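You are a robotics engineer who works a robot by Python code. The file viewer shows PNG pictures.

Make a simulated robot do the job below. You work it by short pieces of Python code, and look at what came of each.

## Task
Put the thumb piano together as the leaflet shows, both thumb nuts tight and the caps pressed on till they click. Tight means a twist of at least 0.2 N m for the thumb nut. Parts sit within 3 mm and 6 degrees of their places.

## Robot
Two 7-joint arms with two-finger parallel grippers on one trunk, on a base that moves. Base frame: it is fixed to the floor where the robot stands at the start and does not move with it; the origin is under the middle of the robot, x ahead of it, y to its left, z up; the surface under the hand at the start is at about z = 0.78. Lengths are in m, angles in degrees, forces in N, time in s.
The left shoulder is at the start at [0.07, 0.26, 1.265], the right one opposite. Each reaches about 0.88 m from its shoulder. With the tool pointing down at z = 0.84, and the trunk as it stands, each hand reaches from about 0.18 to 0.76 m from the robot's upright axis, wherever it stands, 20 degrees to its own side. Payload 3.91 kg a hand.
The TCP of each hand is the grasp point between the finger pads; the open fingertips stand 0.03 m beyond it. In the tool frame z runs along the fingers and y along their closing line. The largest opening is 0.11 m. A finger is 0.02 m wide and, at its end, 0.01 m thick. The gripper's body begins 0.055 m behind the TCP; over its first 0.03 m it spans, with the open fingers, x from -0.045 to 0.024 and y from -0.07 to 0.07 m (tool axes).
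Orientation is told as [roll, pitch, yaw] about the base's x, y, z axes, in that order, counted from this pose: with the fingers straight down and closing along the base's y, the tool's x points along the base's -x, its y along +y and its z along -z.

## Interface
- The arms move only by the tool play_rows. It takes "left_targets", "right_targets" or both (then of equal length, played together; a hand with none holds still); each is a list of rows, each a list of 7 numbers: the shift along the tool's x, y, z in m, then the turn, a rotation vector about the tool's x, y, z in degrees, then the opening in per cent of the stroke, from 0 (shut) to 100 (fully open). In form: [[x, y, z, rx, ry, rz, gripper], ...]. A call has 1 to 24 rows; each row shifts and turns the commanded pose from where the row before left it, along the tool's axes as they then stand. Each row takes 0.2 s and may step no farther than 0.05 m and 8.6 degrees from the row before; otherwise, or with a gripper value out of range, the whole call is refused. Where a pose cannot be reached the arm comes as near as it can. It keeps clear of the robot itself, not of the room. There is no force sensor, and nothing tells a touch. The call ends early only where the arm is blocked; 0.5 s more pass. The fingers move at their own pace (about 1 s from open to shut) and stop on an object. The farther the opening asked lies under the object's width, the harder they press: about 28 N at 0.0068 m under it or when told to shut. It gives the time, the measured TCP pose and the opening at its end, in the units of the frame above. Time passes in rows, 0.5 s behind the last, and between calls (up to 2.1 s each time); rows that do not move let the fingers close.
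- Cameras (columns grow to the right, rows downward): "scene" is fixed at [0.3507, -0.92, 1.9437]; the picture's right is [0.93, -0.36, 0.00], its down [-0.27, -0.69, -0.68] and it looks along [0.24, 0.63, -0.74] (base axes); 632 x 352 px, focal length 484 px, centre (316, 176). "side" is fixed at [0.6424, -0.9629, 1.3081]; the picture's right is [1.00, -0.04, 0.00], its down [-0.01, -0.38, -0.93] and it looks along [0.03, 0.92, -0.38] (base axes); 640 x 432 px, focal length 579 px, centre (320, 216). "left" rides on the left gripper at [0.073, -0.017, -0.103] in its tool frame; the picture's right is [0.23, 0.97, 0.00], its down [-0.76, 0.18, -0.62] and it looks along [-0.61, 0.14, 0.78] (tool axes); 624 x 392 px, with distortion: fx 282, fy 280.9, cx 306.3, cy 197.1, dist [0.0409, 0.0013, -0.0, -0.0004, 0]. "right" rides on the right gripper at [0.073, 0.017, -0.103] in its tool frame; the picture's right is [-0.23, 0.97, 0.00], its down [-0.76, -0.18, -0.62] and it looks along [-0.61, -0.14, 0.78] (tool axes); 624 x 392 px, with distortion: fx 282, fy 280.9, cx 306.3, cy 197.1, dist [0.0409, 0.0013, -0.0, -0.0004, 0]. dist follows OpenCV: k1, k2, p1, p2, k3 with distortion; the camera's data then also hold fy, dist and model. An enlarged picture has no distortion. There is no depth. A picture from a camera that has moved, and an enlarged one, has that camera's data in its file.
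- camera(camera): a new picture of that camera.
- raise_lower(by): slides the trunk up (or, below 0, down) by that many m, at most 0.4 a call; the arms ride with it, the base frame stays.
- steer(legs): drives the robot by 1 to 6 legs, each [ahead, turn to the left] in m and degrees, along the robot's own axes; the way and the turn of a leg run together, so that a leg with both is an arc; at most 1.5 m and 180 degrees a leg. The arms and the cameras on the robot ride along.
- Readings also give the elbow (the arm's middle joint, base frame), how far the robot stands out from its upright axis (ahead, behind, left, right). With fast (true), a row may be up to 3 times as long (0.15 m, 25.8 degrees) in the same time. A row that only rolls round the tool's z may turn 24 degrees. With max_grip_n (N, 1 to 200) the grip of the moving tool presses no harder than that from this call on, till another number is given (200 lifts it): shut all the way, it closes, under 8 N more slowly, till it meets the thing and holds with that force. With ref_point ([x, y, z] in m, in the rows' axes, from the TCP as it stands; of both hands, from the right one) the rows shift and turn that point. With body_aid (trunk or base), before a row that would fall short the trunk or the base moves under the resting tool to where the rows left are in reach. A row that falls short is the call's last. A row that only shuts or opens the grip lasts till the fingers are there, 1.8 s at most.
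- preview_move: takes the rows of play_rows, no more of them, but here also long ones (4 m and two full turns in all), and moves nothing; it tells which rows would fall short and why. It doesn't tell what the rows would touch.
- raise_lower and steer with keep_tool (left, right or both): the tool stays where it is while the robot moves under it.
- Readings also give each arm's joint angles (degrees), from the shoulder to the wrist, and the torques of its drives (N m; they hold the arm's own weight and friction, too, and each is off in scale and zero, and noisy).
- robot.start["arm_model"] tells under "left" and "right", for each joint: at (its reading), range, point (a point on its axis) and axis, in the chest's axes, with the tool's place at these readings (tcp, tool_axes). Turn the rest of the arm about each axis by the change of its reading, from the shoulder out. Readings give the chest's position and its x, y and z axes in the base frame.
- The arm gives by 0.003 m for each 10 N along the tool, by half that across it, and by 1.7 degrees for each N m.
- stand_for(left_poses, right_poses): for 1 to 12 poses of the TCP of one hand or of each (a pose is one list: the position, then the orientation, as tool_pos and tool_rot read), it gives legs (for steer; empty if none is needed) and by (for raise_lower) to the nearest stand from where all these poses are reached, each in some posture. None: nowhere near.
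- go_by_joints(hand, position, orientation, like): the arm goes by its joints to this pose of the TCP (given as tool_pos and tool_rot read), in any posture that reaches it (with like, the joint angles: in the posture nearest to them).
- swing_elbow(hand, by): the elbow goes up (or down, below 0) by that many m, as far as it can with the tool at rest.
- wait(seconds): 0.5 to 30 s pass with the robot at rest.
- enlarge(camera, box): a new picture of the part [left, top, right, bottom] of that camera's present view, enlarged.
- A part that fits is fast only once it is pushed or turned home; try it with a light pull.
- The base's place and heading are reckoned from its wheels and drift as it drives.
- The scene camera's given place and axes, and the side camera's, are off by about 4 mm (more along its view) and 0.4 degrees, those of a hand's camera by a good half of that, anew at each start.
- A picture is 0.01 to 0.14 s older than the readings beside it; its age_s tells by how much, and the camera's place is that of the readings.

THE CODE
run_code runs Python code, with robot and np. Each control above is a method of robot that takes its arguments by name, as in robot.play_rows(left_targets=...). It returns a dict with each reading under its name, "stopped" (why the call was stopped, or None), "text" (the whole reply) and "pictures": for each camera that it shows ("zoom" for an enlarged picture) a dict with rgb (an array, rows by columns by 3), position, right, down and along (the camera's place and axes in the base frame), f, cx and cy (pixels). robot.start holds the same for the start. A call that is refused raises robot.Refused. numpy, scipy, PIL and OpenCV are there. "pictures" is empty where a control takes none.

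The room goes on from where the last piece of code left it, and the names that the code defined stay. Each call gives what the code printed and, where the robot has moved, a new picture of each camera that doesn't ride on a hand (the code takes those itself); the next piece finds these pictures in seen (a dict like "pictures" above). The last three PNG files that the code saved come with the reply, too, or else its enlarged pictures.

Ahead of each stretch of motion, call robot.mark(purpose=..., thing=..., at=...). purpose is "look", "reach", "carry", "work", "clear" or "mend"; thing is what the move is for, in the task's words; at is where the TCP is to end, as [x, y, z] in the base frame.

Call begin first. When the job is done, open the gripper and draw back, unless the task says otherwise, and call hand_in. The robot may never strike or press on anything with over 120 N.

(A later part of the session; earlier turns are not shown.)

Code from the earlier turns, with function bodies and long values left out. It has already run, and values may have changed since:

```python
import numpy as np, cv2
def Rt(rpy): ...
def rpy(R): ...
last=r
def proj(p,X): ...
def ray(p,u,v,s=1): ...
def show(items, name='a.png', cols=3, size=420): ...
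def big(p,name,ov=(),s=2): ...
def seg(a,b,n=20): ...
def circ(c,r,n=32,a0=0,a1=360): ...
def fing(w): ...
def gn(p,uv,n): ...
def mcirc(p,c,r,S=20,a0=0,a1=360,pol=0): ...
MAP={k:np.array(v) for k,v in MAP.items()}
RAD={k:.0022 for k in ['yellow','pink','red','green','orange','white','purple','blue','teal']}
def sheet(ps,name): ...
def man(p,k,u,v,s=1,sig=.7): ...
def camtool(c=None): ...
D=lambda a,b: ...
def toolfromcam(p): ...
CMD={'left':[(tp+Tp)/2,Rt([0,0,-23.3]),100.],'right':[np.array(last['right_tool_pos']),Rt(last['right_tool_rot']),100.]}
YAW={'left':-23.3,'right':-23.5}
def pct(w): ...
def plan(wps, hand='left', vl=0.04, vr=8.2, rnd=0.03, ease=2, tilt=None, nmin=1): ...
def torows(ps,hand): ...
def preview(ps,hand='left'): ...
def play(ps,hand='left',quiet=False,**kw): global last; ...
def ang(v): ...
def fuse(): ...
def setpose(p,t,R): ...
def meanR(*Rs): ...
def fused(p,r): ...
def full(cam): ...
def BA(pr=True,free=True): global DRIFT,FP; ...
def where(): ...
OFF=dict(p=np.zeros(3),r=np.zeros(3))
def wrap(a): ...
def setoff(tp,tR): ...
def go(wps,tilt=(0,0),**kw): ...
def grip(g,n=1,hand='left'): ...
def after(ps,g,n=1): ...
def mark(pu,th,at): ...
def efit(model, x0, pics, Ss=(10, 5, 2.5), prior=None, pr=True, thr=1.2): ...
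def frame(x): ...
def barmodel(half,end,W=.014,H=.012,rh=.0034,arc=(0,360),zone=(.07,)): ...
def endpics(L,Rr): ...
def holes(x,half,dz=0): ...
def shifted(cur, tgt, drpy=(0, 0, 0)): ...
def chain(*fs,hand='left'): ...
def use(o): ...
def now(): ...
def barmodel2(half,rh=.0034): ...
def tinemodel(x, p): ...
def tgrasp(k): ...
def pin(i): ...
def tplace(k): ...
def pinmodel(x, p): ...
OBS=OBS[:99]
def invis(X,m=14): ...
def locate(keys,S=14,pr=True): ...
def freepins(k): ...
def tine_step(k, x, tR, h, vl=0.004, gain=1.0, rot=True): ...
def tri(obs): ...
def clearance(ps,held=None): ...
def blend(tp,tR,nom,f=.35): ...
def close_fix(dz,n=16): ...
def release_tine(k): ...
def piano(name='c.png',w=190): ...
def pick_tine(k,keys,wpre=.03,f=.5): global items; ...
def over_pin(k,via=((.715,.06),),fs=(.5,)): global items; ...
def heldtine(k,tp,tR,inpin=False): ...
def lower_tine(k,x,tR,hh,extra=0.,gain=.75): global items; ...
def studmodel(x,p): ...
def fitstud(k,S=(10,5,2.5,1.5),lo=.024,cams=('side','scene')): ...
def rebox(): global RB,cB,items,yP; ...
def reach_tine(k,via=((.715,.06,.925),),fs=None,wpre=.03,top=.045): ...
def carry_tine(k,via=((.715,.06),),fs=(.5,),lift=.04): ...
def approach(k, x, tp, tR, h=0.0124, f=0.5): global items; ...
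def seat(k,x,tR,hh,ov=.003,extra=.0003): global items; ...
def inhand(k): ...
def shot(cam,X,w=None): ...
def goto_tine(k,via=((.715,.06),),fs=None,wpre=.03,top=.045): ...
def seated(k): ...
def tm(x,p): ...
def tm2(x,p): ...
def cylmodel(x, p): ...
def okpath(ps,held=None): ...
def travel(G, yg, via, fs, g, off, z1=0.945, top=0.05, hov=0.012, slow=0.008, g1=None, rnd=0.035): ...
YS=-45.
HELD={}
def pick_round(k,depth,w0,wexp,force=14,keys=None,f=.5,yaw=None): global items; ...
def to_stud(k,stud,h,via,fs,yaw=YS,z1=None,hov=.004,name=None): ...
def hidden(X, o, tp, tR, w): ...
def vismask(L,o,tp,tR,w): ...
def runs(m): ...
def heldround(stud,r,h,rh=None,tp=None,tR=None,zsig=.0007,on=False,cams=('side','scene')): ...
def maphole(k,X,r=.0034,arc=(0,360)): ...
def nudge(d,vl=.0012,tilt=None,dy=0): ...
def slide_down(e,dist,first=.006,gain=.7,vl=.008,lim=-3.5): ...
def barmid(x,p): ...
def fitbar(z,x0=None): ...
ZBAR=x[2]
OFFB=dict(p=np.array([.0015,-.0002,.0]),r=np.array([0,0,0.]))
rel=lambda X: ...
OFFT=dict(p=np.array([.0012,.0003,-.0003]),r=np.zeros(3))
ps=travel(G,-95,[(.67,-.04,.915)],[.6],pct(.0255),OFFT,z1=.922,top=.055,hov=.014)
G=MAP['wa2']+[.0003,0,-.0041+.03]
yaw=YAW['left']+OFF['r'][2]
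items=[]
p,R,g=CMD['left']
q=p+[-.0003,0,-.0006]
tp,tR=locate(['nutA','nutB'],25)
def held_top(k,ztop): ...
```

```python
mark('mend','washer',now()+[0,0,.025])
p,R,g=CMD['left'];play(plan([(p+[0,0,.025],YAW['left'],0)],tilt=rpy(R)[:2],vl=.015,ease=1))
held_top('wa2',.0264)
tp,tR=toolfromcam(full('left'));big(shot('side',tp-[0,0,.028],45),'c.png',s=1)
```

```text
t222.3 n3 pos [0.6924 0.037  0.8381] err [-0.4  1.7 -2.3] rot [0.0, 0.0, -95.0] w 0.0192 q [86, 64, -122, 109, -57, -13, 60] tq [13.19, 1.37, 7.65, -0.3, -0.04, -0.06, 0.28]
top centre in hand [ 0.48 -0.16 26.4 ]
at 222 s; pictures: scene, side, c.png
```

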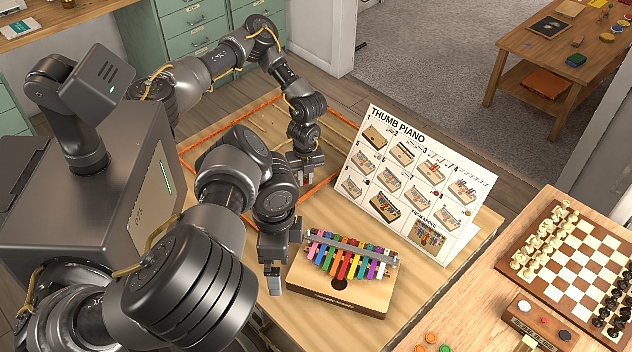

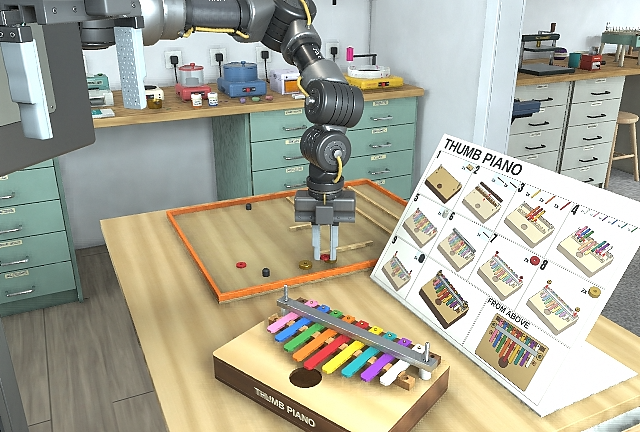

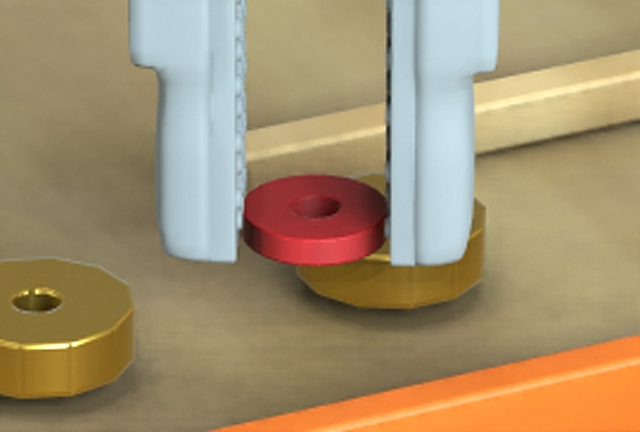

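```python
def travel(G,yg,via,fs,g,off,z1=.945,top=.05,hov=.012,slow=.008,g1=None,rnd=.035,vl=.046,ease=1):
    use(off);a=now();y0=YAW['left'];G=np.array(G)
    w=[([a[0],a[1],z1],y0,CMD['left'][2] if g1 is None else g1)]+[(v,y0+(yg-y0)*f,g) for v,f in zip(via,fs)]+[(G+[0,0,top],yg,g),(G+[0,0,hov+slow],yg,g)]
    return chain(lambda:go(w,rnd=rnd,vl=vl,vr=8.5,ease=ease),lambda:go([(G+[0,0,hov],yg,g)],vl=slow/2.5,ease=0))
def to_stud(k,stud,h,via,fs,yaw=YS,z1=None,hov=.004,name=None,vl=.033):
    T=MAP[stud]+[0,0,h]-Rt([0,0,yaw])@HELD['top']
    ps=travel(T,yaw,via,fs,0,OFFB,z1=z1 or now()[2]+.06,top=.03,hov=hov,slow=.007,vl=vl,ease=2);okpath(ps)
    mark('carry',name or k,T);play(ps)
    if last['left_gripper_width']<.005: raise RuntimeError('lost')
OFFB=dict(p=np.array([.0012,.0002,-.0002]),r=np.array([0,0,0.]))
to_stud('wa2','studL',.004,[(.66,-.07,.925)],[.5],yaw=-92.,z1=.87,name='washer')
items=[];tp,tR=locate(['rbL'],20);x,e=heldround('studL',.00995,.004,.0034,tp,tR)
```

```text
leaflet clearance 0.066 at row 0 of 14
t225.5 n14 pos [ 0.623  -0.184   0.9063] err [ 2.7 -0.2 -2.6] rot [0.0, -0.1, -92.2] w 0.0192 q [92, 32, -115, 122, -68, -11, 109] tq [16.97, 1.41, 7.74, -0.4, 0.11, -0.19, 0.18]
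loc ['rbL'] [0.65 0.24 0.04] [ 0.01 -0.01 -0.  ] maxres 0.2
tool [ 0.6228 -0.1834  0.9069] [  0.02  -0.07 -92.18] minus cmd [ 2.57  0.43 -1.98]
in hand [ 0.6  -0.15 26.32] bottom centre vs stud tip (x,y,z) [1.4  0.32 2.3 ]
at 226 s; pictures: scene, side, b.png
```

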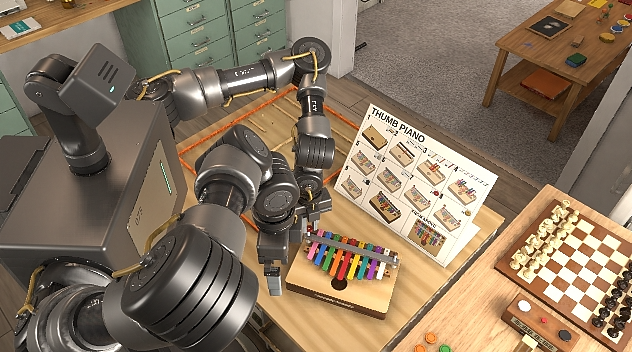

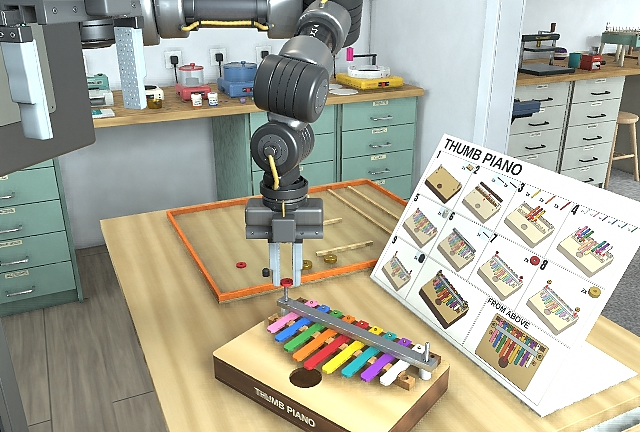

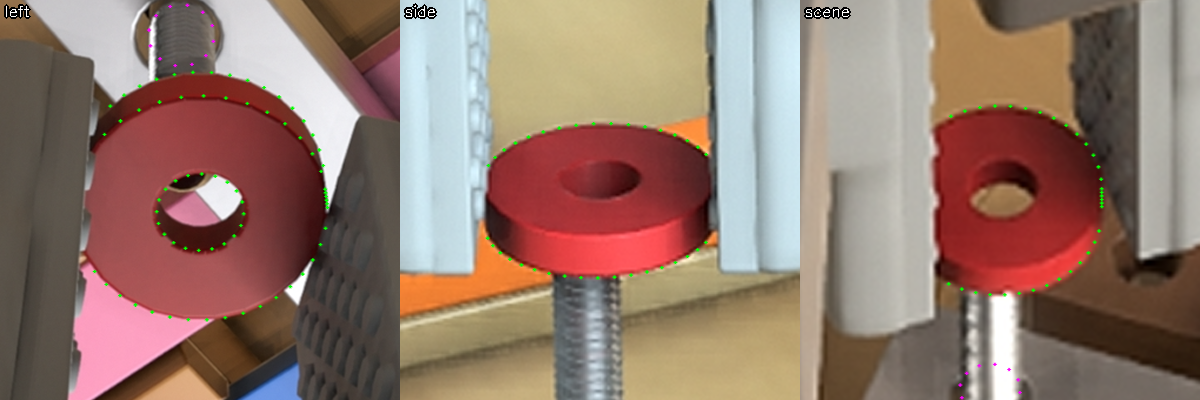

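```python
def washer_on(stud,e,lm):
    global items
    h0=HELD['top'].copy();slide_down(e,.005,first=.005)
    items=[];tp,tR=locate(lm,20);x,e=heldround(stud,.00995,.004,.0034,tp,tR,on=True)
    if np.hypot(*e[:2])>.001 or e[2]>-.003 or np.linalg.norm(HELD['top']-h0)>.0013: raise RuntimeError('check')
    d=x[2]-.004-ZBAR-.0007;p,R,g=CMD['left']
    play(plan([(p+[-e[0]*.5,-e[1]*.5,-d],YAW['left'],g)],tilt=rpy(R)[:2],vl=.006,ease=1))
    mark('clear','washer',now()+[0,0,.05]);play(grip(pct(.028)),quiet=True)
    big(shot('side',MAP[stud]-[0,0,.018],60),'a.png',s=1)
washer_on('studL',e,['rbL'])
```

```text
t227.1 n6 pos [ 0.6207 -0.1831  0.9007] err [ 1.4  0.9 -0.9] rot [0.1, -0.1, -92.2] w 0.0192 q [91, 32, -115, 122, -68, -12, 109] tq [16.5, 0.62, 7.04, 0.82, 0.08, 0.2, 0.24]
dz -0.9 dtq [-0.5 -0.8 -0.7  1.2 -0.   0.4  0.1]
loc ['rbL'] [ 0.15  0.39 -0.08] [ 0.01 -0.    0.  ] maxres 0.1
tool [ 0.6204 -0.1833  0.9004] [  0.1   -0.07 -92.16] minus cmd [ 1.08  0.79 -1.23]
in hand [ 0.49  0.09 26.51] bottom centre vs stud tip (x,y,z) [-0.8   0.34 -4.44]
t228.4 n5 pos [ 0.6202 -0.1832  0.8792] err [ 0.5  1.  -1.2] rot [0.1, 0.0, -92.2] w 0.0192 q [88, 31, -116, 120, -67, -14, 107] tq [16.87, 1.05, 7.36, 0.08, 0.1, -0.16, 0.23]
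at 229 s; pictures: scene, side, b.png, a.png
```

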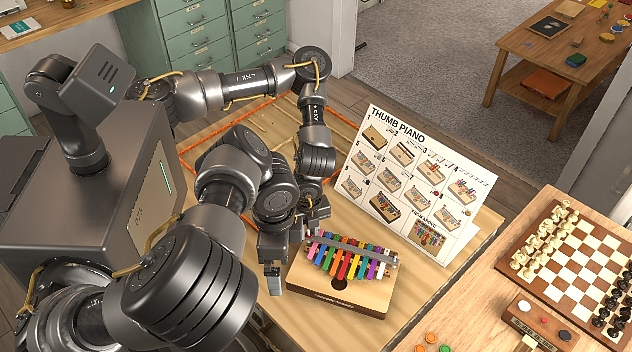

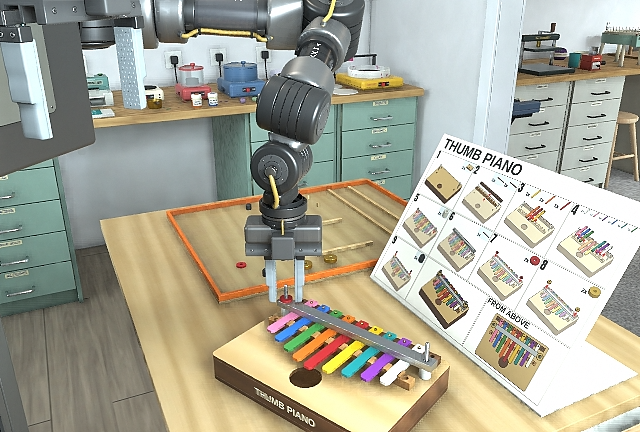

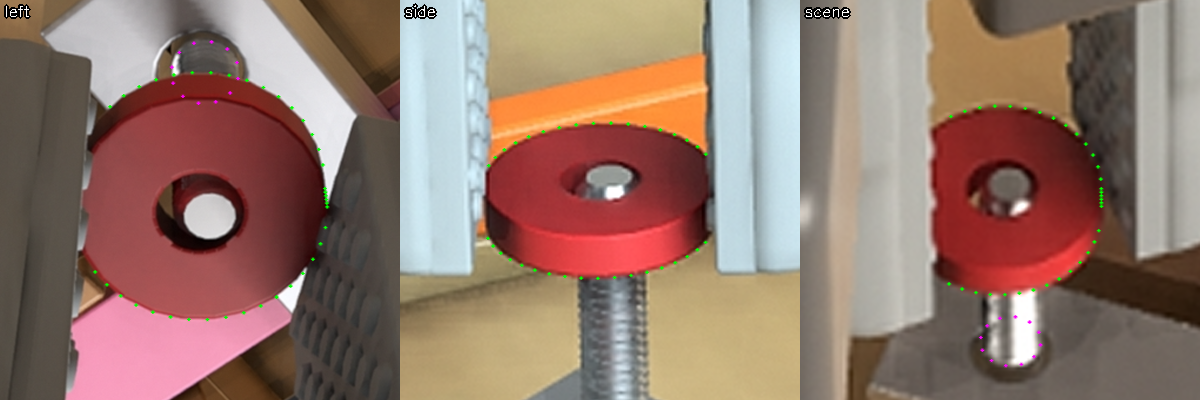

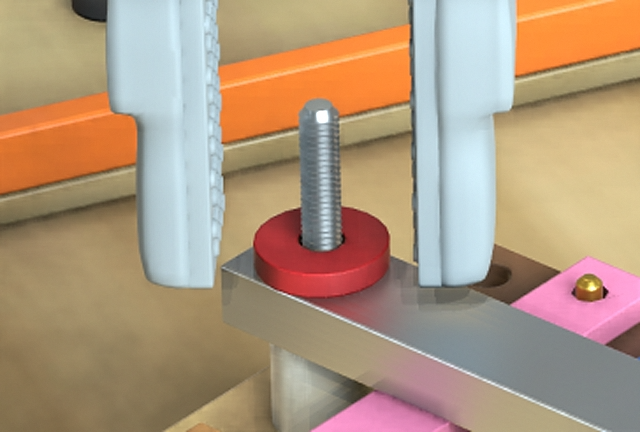

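```python
G=MAP['wa1']+[0,0,-.004+.03]
ps=travel(G,-100,[(.595,-.05,.90)],[.6],pct(.032),OFFT,z1=.935,top=.045,hov=.012,rnd=.028);okpath(ps)
mark('reach','washer',G);play(ps)
items=[];tp,tR=locate(['wa1'],25);big(shot('left',(315,150),300),'b.png',[circ(MAP['wa1'],.01)],s=1)
blend(tp,tR,OFFT,.6);G=MAP['wa1']+[0,0,-.0045+.03];yaw=YAW['left']+OFF['r'][2];g=CMD['left'][2]
play(go([(G+[0,0,.005],yaw,g),(G,yaw,g)],vl=.0035,ease=0))
items=[];tp,tR=locate(['wa1'],25);print('tips over floor',(tp[2]-.03-.7858)*1000,'miss',tR.T@(G-tp)*1000)
p=shot('side',MAP['wa1']+[0,0,.004],45);big(p,'c.png',[fing(last['left_gripper_width'])@tR.T+tp],s=2)
```

```text
leaflet clearance 0.181 at row 4 of 12
t232.1 n12 pos [0.5299 0.0548 0.8281] err [1.5 0.2 0. ] rot [-0.1, 0.1, -99.7] w 0.0313 q [73, 72, -123, 135, -54, -36, 66] tq [7.75, 5.52, 4.81, 2.88, -0.01, -0.08, 0.23]
loc ['wa1'] [ 0.43  0.2  -0.09] [ 0. -0.  0.] maxres 0.1
tool [0.5297 0.0556 0.8278] [ -0.05   0.06 -99.75] minus cmd [ 1.21  1.04 -0.27]
t233.2 n4 pos [0.53   0.0545 0.8158] err [1.6 0.4 0.2] rot [0.0, 0.1, -99.8] w 0.0313 q [71, 72, -123, 133, -52, -37, 64] tq [6.07, 6.17, 4.26, 1.89, 0.11, -0.08, 0.26]
loc ['wa1'] [ 0.34  0.23 -0.12] [ 0. -0. -0.] maxres 0.1
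tool [0.5296 0.0545 0.8159] [  0.03   0.03 -99.8 ] minus cmd [1.16 0.36 0.32]
tips over floor 0.0722051590497097 miss [ 0.3902 -0.0176  0.6   ]
at 233 s; pictures: scene, side, b.png, c.png
```

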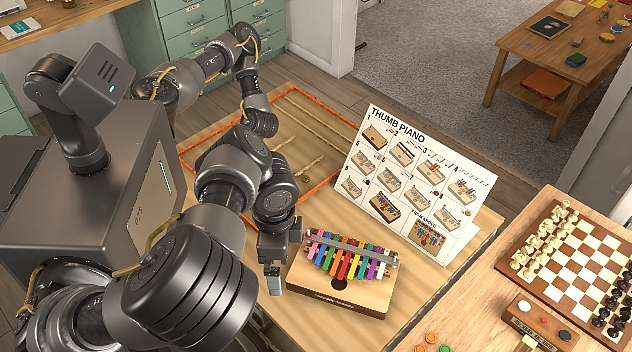

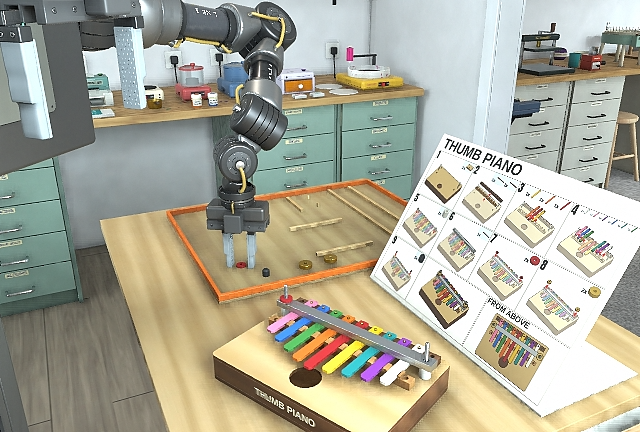

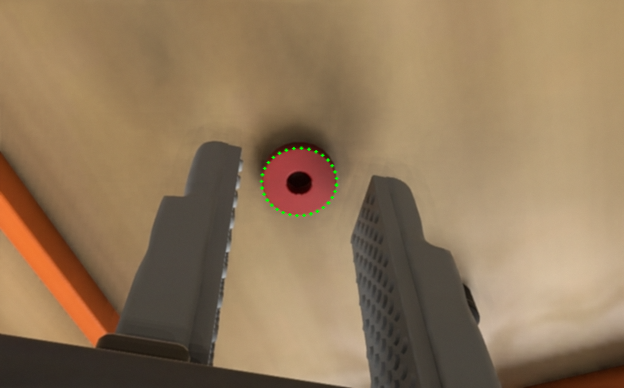

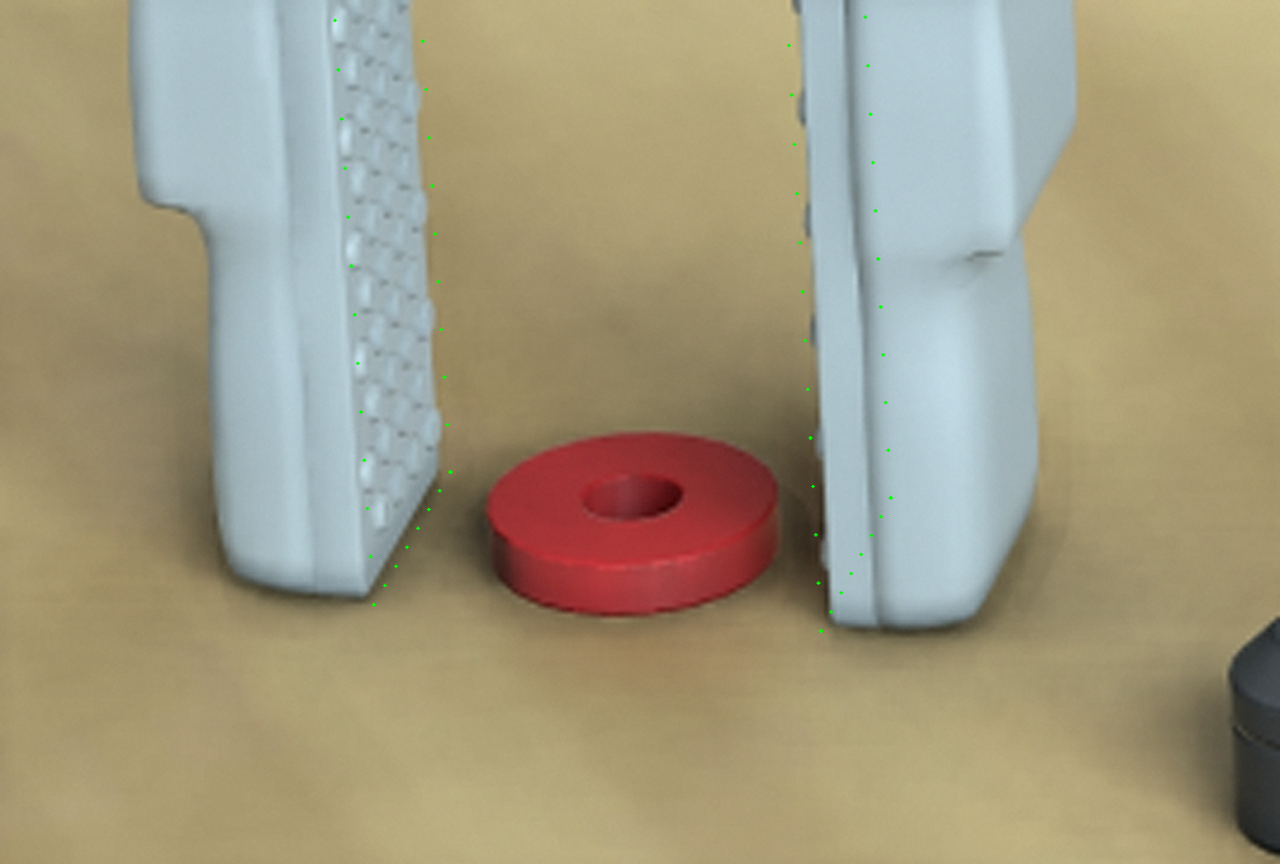

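```python
play(grip(0),max_grip_n=6);assert .018<last['left_gripper_width']<.0205
held_top('wa1',.0263)
for k in('studL','studR'):
    x=fitstud(k,lo=.018);print(k,((x-MAP[k])*1000).round(2));MAP[k]=x
OFFB=dict(p=np.array([.0015,.0006,-.001]),r=np.array([0,0,0.]))
to_stud('wa1','studR',.004,[(.62,-.02,.90),(.73,-.2,.935)],[.3,.7],yaw=-105.,z1=.855,name='washer')
items=[];tp,tR=locate(['rbR'],20);x,e=heldround('studR',.00995,.004,.0034,tp,tR)
```

```text
t234.5 n1 pos [0.5303 0.0546 0.8158] err [1.9 0.5 0.2] rot [0.0, 0.0, -99.7] w 0.0196 q [71, 72, -123, 133, -52, -37, 64] tq [6.86, 6.55, 4.06, 2.09, -0.34, -0.2, 0.25]
top centre in hand [ 0.43 -0.02 26.3 ]
studL [-0.05  0.02 -0.  ]
studR [ 0.01 -0.01 -0.  ]
leaflet clearance 0.133 at row 21 of 22
t239.2 n22 pos [ 0.8041 -0.3432  0.9085] err [ 0.8  0.8 -1.2] rot [0.2, 0.1, -104.8] w 0.0192 q [90, 4, -118, 52, -67, 16, 59] tq [23.27, 0.53, 5.8, -3.6, 0.08, -0.03, 0.19]
loc ['rbR'] [0.41 0.05 0.02] [ 0.   -0.01 -0.  ] maxres 0.1
tool [ 0.8042 -0.3429  0.9091] [   0.2     0.01 -104.84] minus cmd [ 0.82  1.17 -0.55]
in hand [ 0.58 -0.17 26.24] bottom centre vs stud tip (x,y,z) [-0.69  0.74  4.51]
at 239 s; pictures: scene, side, b.png
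```

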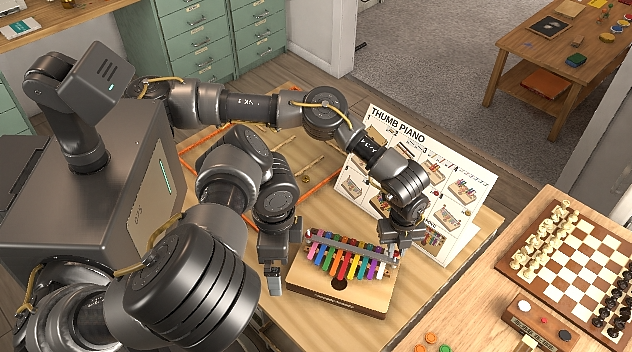

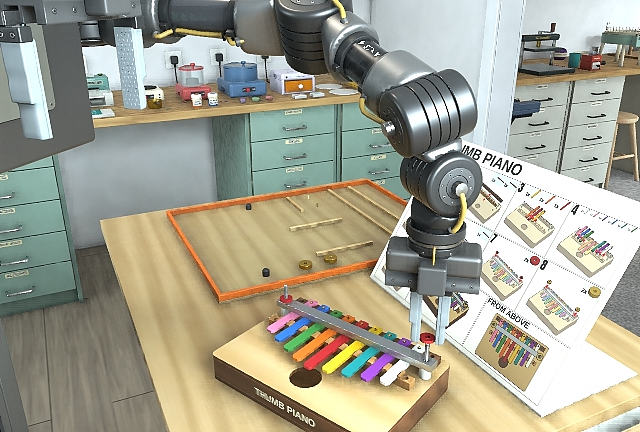

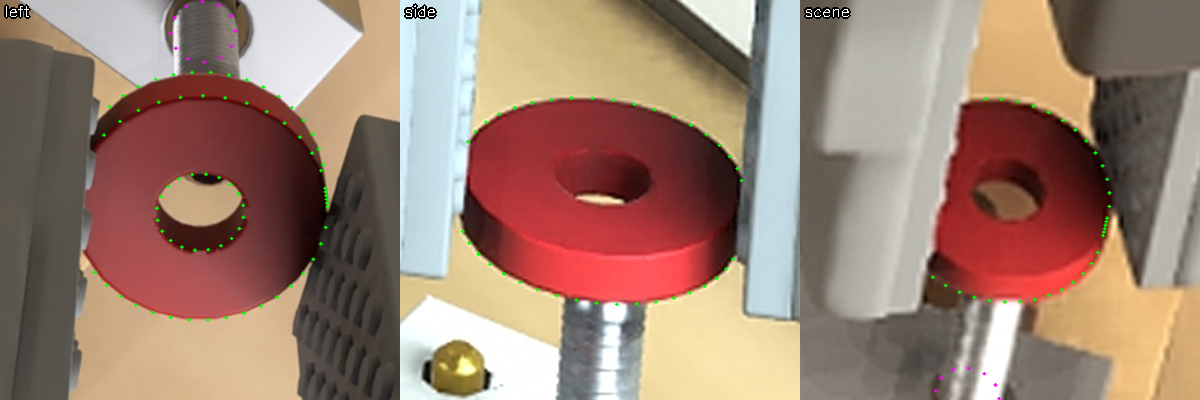

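```python
washer_on('studR',e,['rbR'])
def nutmodel(x,p):
    # x: top centre, circumradius, angle of a corner
    a=x[4]+np.arange(13)*np.pi/6;V=np.array(x[:3])+x[3]*np.stack([np.cos(a),np.sin(a),0*a],1)
    return [seg(V[i]+(V[i+1]-V[i])*.12,V[i]+(V[i+1]-V[i])*.88,7) for i in range(12)]
NUT={};it=[]
for k in('nutA','nutB'):
    ps=[o['p'] for o in OBS if o['k']==k and o['p']['cam']=='left' and o['p']['pose']==1]+[shot('side',MAP[k],55)]
    best=None
    for a0 in np.radians(np.arange(0,30,5)):
        x=efit(nutmodel,[*MAP[k],.013,a0],ps[:1],(4,2,1.5),prior=[3e-4,3e-4,1e-5,3e-4,.2],pr=False)
        uv=proj(ps[0],np.vstack(nutmodel(x,ps[0])));c=proj(ps[0],x[:3])[0];n=(uv-c)/np.linalg.norm(uv-c,axis=1)[:,None];s=np.linalg.norm(gn(ps[0],uv,n),axis=-1).mean()
        if best is None or s>best[0]: best=(s,x)
    x=best[1];NUT[k]=x;print(k,x,np.degrees(x[4])%30);it+=[(p,MAP[k],100,[np.vstack(nutmodel(x,p))[::2]],k) for p in ps]
show(it,'c.png',4,300)
```

```text
t241.1 n7 pos [ 0.8059 -0.343   0.8991] err [ 2.1  1.5 -1. ] rot [0.2, 0.1, -104.8] w 0.0192 q [88, 4, -118, 50, -67, 16, 58] tq [23.6, 0.37, 5.63, -3.6, 0.12, -0.08, 0.19]
dz -1.0 dtq [ 0.3 -0.2 -0.2  0.   0.  -0.   0. ]
loc ['rbR'] [-0.03  0.31 -0.09] [0.01 0.   0.  ] maxres 0.1
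tool [ 0.8051 -0.3428  0.8992] [   0.17    0.11 -104.86] minus cmd [ 1.26  1.74 -0.97]
in hand [ 0.41 -0.13 26.29] bottom centre vs stud tip (x,y,z) [ 0.23  0.66 -5.48]
t242.4 n5 pos [ 0.8036 -0.3451  0.8775] err [-0.1 -0.2 -2.4] rot [0.2, 0.1, -104.8] w 0.0192 q [86, 3, -119, 47, -65, 16, 57] tq [24.34, 0.85, 5.76, -3.08, 0.04, -0.16, 0.29]
nutA [0.6554 0.0411 0.7966 0.0135 0.3318] 19.008982003015305
nutB [0.7052 0.0654 0.7966 0.0136 0.1293] 7.409862554896739
at 243 s; pictures: scene, side, b.png, a.png, c.png
```

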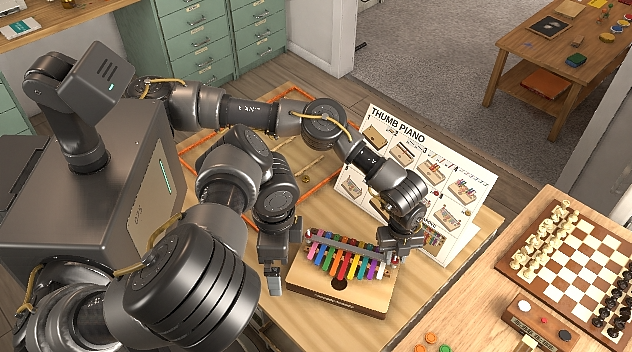

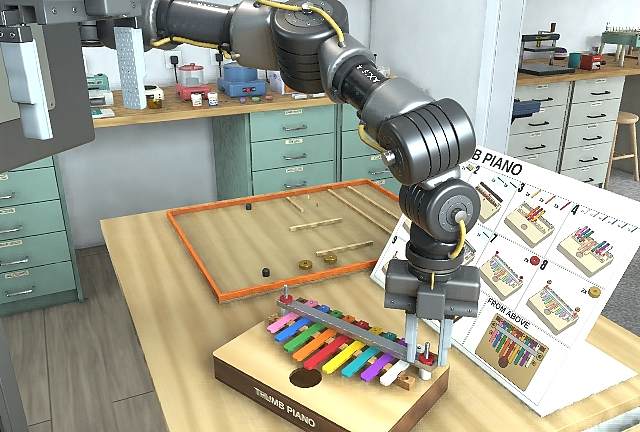

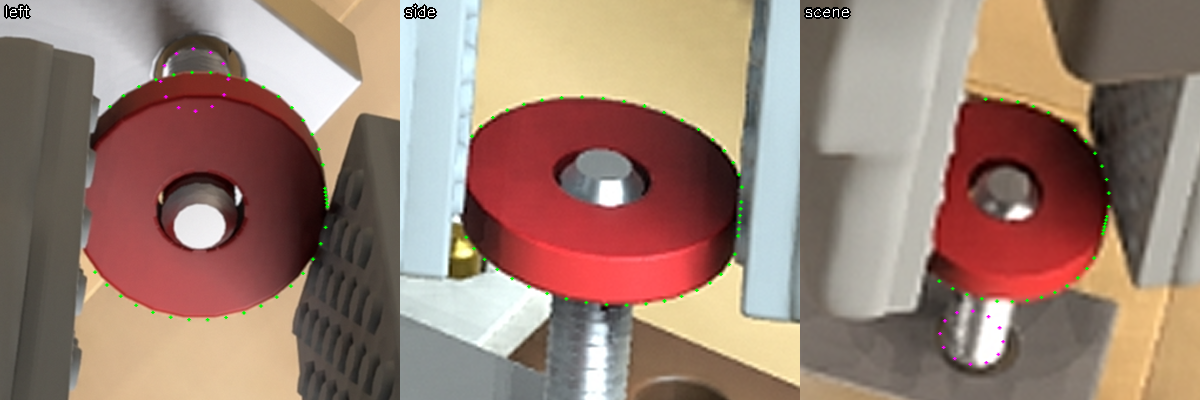

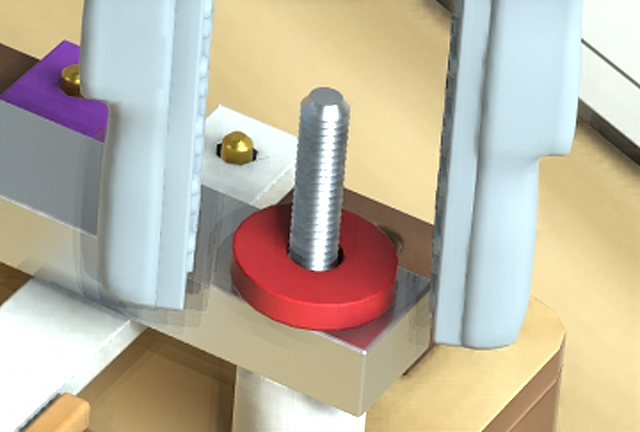

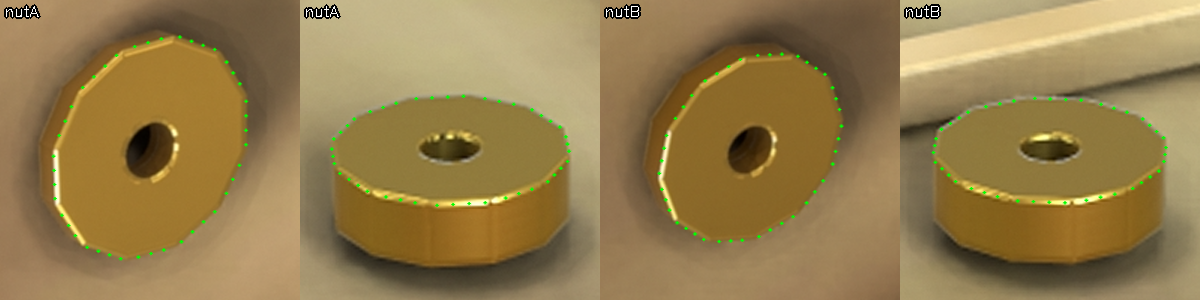

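```python
G=MAP['nutA']+[0,0,-.009+.03]
ps=travel(G,-56,[(.70,-.10,.925)],[.6],pct(.039),OFFT,z1=.94,top=.055,hov=.017,rnd=.03);okpath(ps)
mark('reach','thumb nut',G);play(ps)
for k in('studL','studR'):
    x=fitstud(k,lo=.018);print(k,((x-MAP[k])*1000).round(2));MAP[k]=x
rebox();piano()
pick_round('nutA',.009,.039,.0255,force=15,keys=['nutA','nutB'],f=.6)
big(shot('side',MAP['nutA'],60),'b.png',s=1)
```

```text
leaflet clearance 0.103 at row 9 of 15
t246.8 n15 pos [0.6547 0.0433 0.8335] err [ 0.5  2.5 -1.4] rot [-0.1, 0.1, -55.8] w 0.0382 q [79, 68, -114, 115, -59, -18, 101] tq [11.43, 4.12, 6.96, 1.03, -0.01, -0.03, 0.27]
studL [ 0.02 -0.03 -0.  ]
studR [ 0.   -0.02  0.  ]
studL [ 0.6212 -0.1831  0.8743] moved [-0.07  0.04 -0.  ]
studR [ 0.8049 -0.343   0.8744] moved [-0.    0.01 -0.  ]
efit n 344 med 0.29 in1px 0.88
rail [ 0.7326 -0.2401  0.8337] -41.32439747141104 moved [-0.05 -0.    0.08]
[array([-0.1213, -0.0307,  0.0407]), array([ 0.1223, -0.0295,  0.0408])]
loc ['nutA', 'nutB'] [ 0.85 -0.76  0.24] [-0.01 -0.    0.  ] maxres 0.4
tool [0.6555 0.0422 0.8344] [ -0.13   0.04 -55.83] minus cmd [ 1.36  1.42 -0.56]
t247.9 n4 pos [0.6552 0.0419 0.8172] err [ 1.1  1.8 -0.9] rot [-0.1, 0.1, -55.8] w 0.0382 q [79, 67, -118, 114, -56, -18, 100] tq [11.04, 4.3, 6.67, 0.54, 0.04, -0.05, 0.19]
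loc ['nutA', 'nutB'] [0.35 0.53 0.08] [ 0.   -0.    0.01] maxres 0.1
tool [0.6553 0.0418 0.8177] [ -0.14   0.04 -55.8 ] minus cmd [ 1.2   1.67 -0.37]
grasp miss (tool axes) [-0.63 -0.32  0.08]
t249.1 n1 pos [0.6552 0.0417 0.8174] err [ 1.1  1.6 -0.7] rot [-0.1, -0.3, -55.8] w 0.0258 q [79, 67, -118, 114, -56, -18, 100] tq [10.37, 4.53, 6.61, 1.19, 0.0, -0.14, 0.18]
top centre in hand [ 0.01 -0.08 21.08]
at 249 s; pictures: scene, side, c.png, a.png, b.png
```

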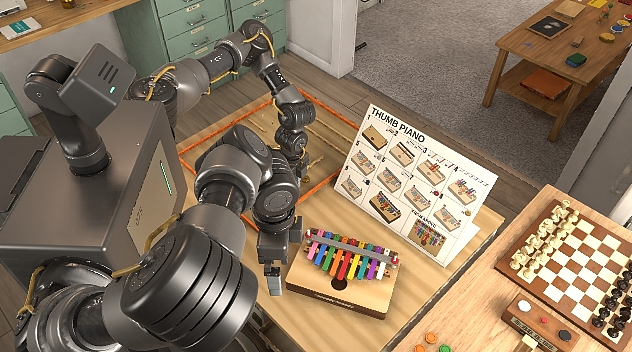

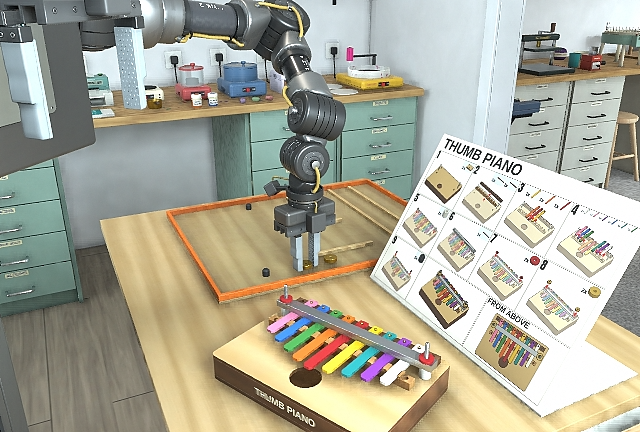

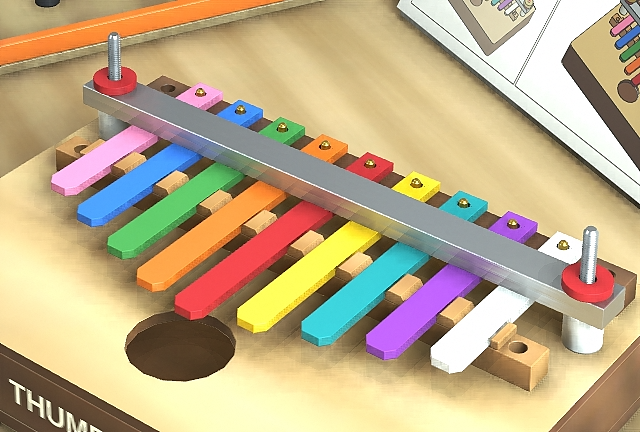

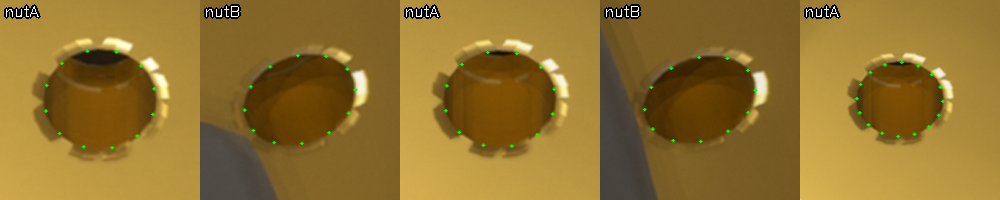

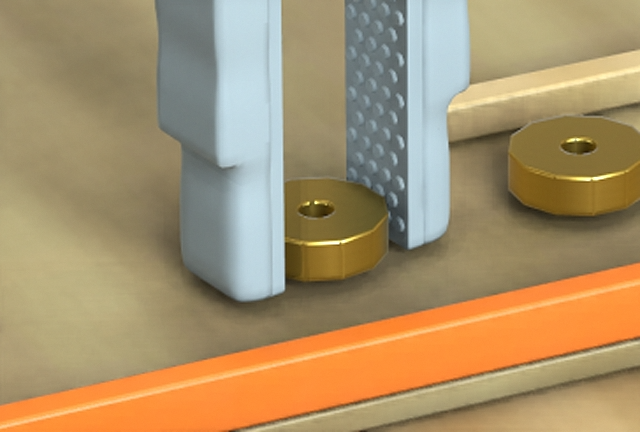

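```python
OFFB=dict(p=np.array([.0016,.0008,-.001]),r=np.array([0,0,0.]))
for k,s,arc in(('rfL',-1,(70,250)),('rfR',1,(0,360))): maphole(k,MAP[k],arc=arc)
to_stud('nutA','studL',.011,[(.64,-.07,.925)],[.5],yaw=-44.,z1=.87,name='thumb nut',hov=.0035)
items=[];tp,tR=locate(['rbL','rfL'],20);x,e=heldround('studL',.0132,.008,.0033,tp,tR);e[2]-=.003;print(last['text'])
```

```text
rfL [ 0.6063 -0.2141  0.8334] [0.1, 0.1]
rfR [ 0.7759 -0.3609  0.8339] [0.0, 0.0]
leaflet clearance 0.104 at row 0 of 15
t252.6 n15 pos [ 0.6229 -0.1829  0.911 ] err [3.2 1.  0.1] rot [-0.1, -0.1, -43.7] w 0.0262 q [91, 32, -112, 122, -71, -11, 158] tq [16.97, 1.58, 7.73, 0.24, -0.01, -0.19, 0.29]
loc ['rbL', 'rfL'] [-0.3   0.18  0.68] [ 0.02 -0.   -0.03] maxres 0.8
tool [ 0.6213 -0.1829  0.9115] [ -0.07  -0.07 -43.81] minus cmd [1.65 1.01 0.63]
in hand [-0.31 -0.04 21.58] bottom centre vs stud tip (x,y,z) [ 0.31 -0.02  7.63]
time: 252.6
left_tool_pos: [0.6229, -0.1829, 0.911]
left_tool_rot: [-0.1, -0.1, -43.7]
left_gripper_width: 0.0262
left_joint angles: [90.9, 32.5, -112.3, 122.5, -70.9, -10.9, 157.6]
left_joint torques: [16.97, 1.58, 7.73, 0.24, -0.01, -0.19, 0.29]
left_elbow: [0.701, 0.0197, 1.2617]
right_tool_pos: [0.4623, -0.4539, 1.2222]
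right_tool_rot: [0.1, 0.0, -23.5]
right_gripper_width: 0.1099
right_joint angles: [136.4, 16.5, -100.4, 123.7, -65.7, 38.2, -158.4]
right_joint torques: [16.2, 0.24, 5.09, -3.8, 0.09, 0.25, 0.3]
right_elbow: [0.3227, -0.6621, 1.5298]
left joints allow a turn about the tool's z of: [330.0, -10.0]
trunk travel left (down, up): [-0.774, 0.166]
robot x, y, heading: [0.1509, -0.2229, -23.2]
stands out: [0.48, 0.284, 0.514, 0.407]
chest position: [0.1543, -0.2208, 1.2641]
chest axes: [[0.9178, -0.3971, -0.0002], [0.3971, 0.9178, -0.0001], [0.0002, 0.0, 1.0]]
at 253 s; pictures: scene, side, b.png
```

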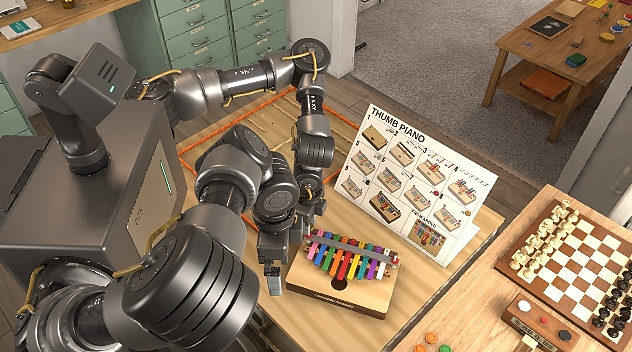

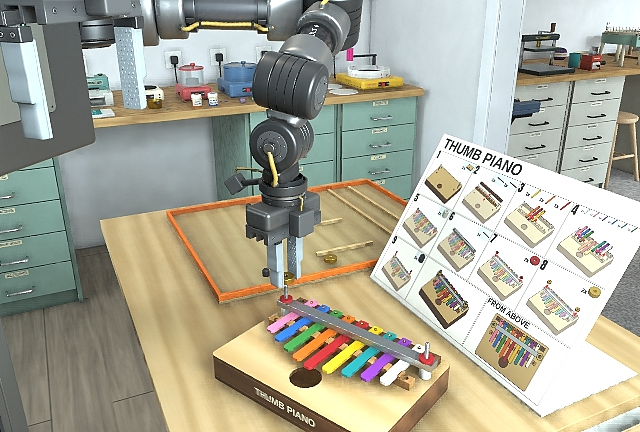

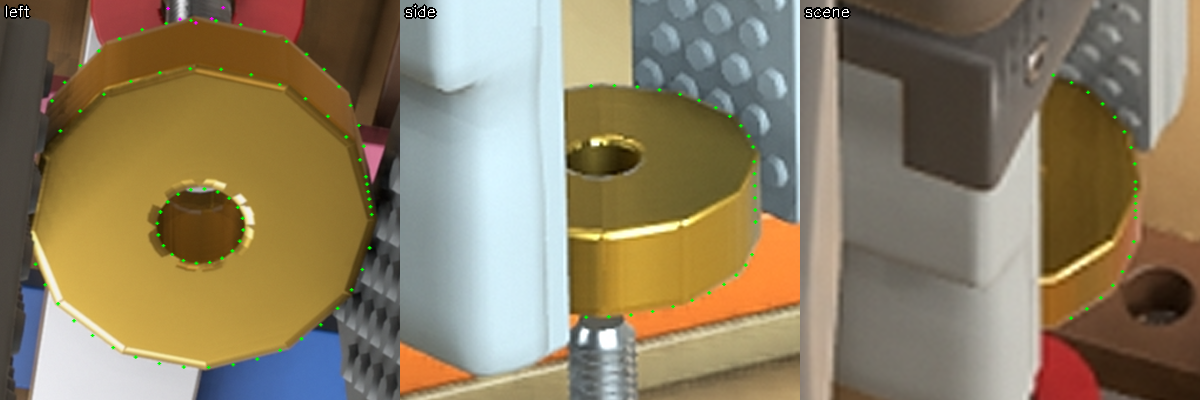

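```python
def nutstate(stud,lm):
    global items
    items=[];tp,tR=locate(lm,25,pr=False);x,e=heldround(stud,.0132,.008,.0033,tp,tR,on=True);e[2]-=.003
    print('nut foot over washer %.2f'%((x[2]-.011-ZBAR-.004)*1000));return tp,tR,x,e
mark('carry','thumb nut',MAP['studL']+[0,0,.011])
play(nudge([-e[0]*.6,-e[1]*.6,-(e[2]+.003)],vl=.002));tp,tR,x,e=nutstate('studL',['rbL','rfL'])
```

```text
t253.7 n4 pos [ 0.6213 -0.1826  0.9032] err [ 1.8  1.3 -0. ] rot [-0.1, -0.1, -43.7] w 0.0262 q [90, 32, -113, 122, -70, -12, 157] tq [16.95, 0.61, 7.59, -0.21, 0.11, 0.01, 0.17]
tool [ 0.6207 -0.1823  0.9036] [ -0.05  -0.02 -43.77] minus cmd [1.25 1.58 0.34]
in hand [-0.39  0.15 21.74] bottom centre vs stud tip (x,y,z) [-0.09  0.66 -0.45]
nut foot over washer 18.92
at 254 s; pictures: scene, side, b.png
```

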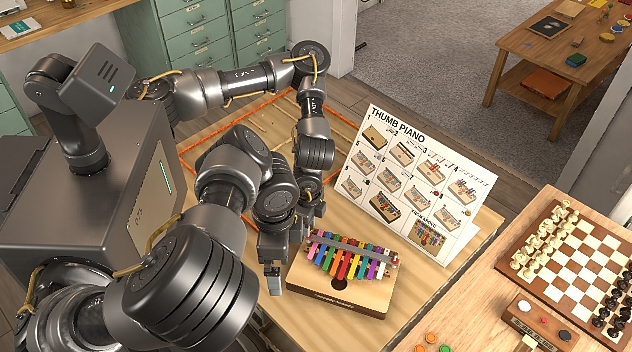

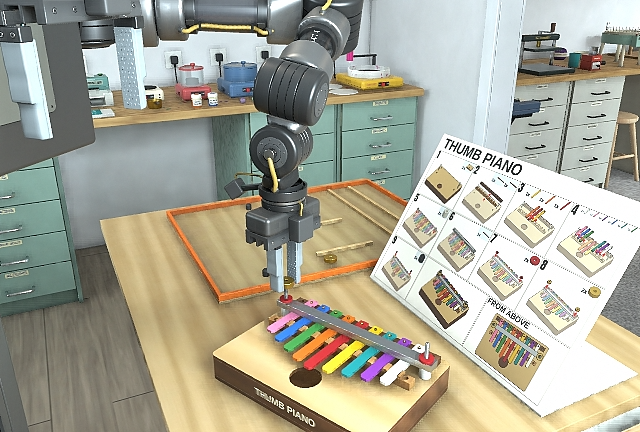

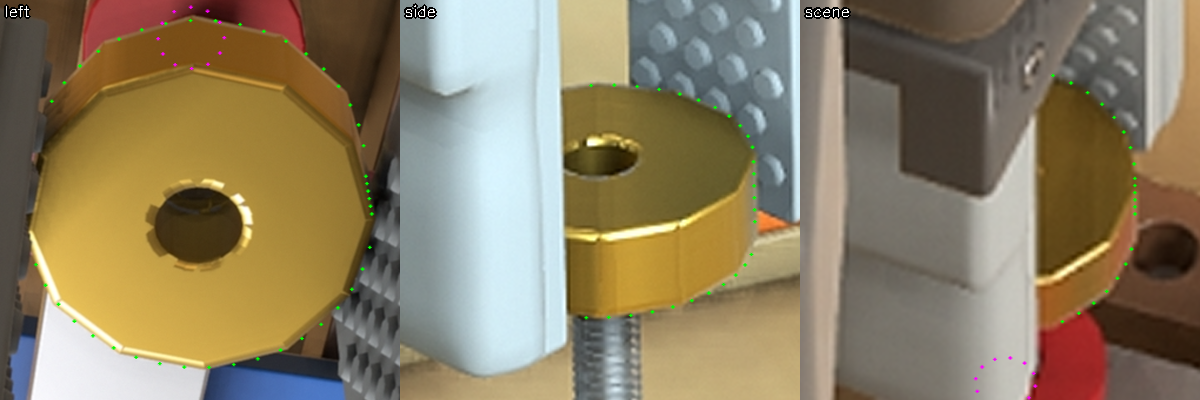

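```python
z0=x[2];c0=CMD['left'][0][2];tq0=last['left_joint torques'][0]
for i in range(5):
    play(nudge([0,-.0003 if i==0 else 0,-.0035],vl=.002));tp,tR,x,e=nutstate('studL',['rbL','rfL'])
    lag=(x[2]-z0)-(CMD['left'][0][2]-c0);print('lag %.2f'%(lag*1000),'dtq %.1f'%(last['left_joint torques'][0]-tq0))
    if lag>.0013 or last['left_joint torques'][0]-tq0<-2.2: break
```

```text
t254.5 n2 pos [ 0.6212 -0.1841  0.9002] err [1.7 0.1 0.5] rot [-0.1, -0.1, -43.7] w 0.0262 q [91, 32, -114, 122, -69, -12, 157] tq [17.0, 0.79, 7.48, -0.04, 0.06, -0.17, 0.23]
tool [ 0.6211 -0.1827  0.9006] [ -0.04  -0.04 -43.82] minus cmd [1.63 1.45 0.84]
in hand [-0.3   0.1  21.58] bottom centre vs stud tip (x,y,z) [ 0.19  0.26 -3.29]
nut foot over washer 16.07
lag 0.66 dtq 0.1
t255.3 n2 pos [ 0.6205 -0.1837  0.8974] err [1.  0.5 1.2] rot [0.0, -0.1, -43.7] w 0.0262 q [90, 32, -114, 121, -69, -12, 157] tq [16.9, 1.66, 7.72, -0.19, 0.21, -0.02, 0.24]
tool [ 0.6205 -0.1832  0.8969] [  0.03  -0.05 -43.8 ] minus cmd [0.99 0.93 0.65]
in hand [-0.38  0.1  21.8 ] bottom centre vs stud tip (x,y,z) [-0.37 -0.3  -7.19]
nut foot over washer 12.17
lag 0.26 dtq -0.1
t256.2 n2 pos [ 0.621  -0.1842  0.8937] err [ 1.5 -0.   1. ] rot [-0.1, -0.1, -43.7] w 0.0262 q [90, 32, -114, 121, -69, -12, 156] tq [17.4, 0.73, 7.68, 0.16, 0.08, -0.19, 0.25]
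tool [ 0.6209 -0.183   0.8926] [ -0.06  -0.02 -43.85] minus cmd [ 1.41  1.12 -0.1 ]
in hand [-0.39  0.1  21.84] bottom centre vs stud tip (x,y,z) [  0.03  -0.14 -11.49]
nut foot over washer 7.88
lag -0.54 dtq 0.4
t257.0 n2 pos [ 0.6216 -0.1838  0.89  ] err [2.1 0.4 0.8] rot [-0.1, -0.1, -43.7] w 0.0262 q [89, 32, -114, 121, -69, -13, 156] tq [17.05, 1.65, 7.34, 0.23, 0.1, -0.02, 0.22]
tool [ 0.6206 -0.1828  0.8893] [ -0.03  -0.06 -43.82] minus cmd [1.1  1.36 0.09]
in hand [-0.3   0.08 21.67] bottom centre vs stud tip (x,y,z) [ -0.35   0.14 -14.63]
nut foot over washer 4.74
lag -0.18 dtq 0.1
t257.9 n2 pos [ 0.6208 -0.1829  0.887 ] err [1.3 1.3 1.3] rot [0.0, -0.2, -43.7] w 0.0264 q [89, 32, -114, 120, -68, -13, 156] tq [15.12, 1.18, 6.84, -0.23, 0.35, -0.14, 0.2]
tool [ 0.6209 -0.1828  0.8879] [  0.05  -0.11 -43.78] minus cmd [1.44 1.4  2.19]
in hand [-0.24  0.08 21.45] bottom centre vs stud tip (x,y,z) [ -0.01   0.23 -15.81]
nut foot over washer 3.56
lag 2.14 dtq -1.8
at 258 s; pictures: scene, side, b.png
```

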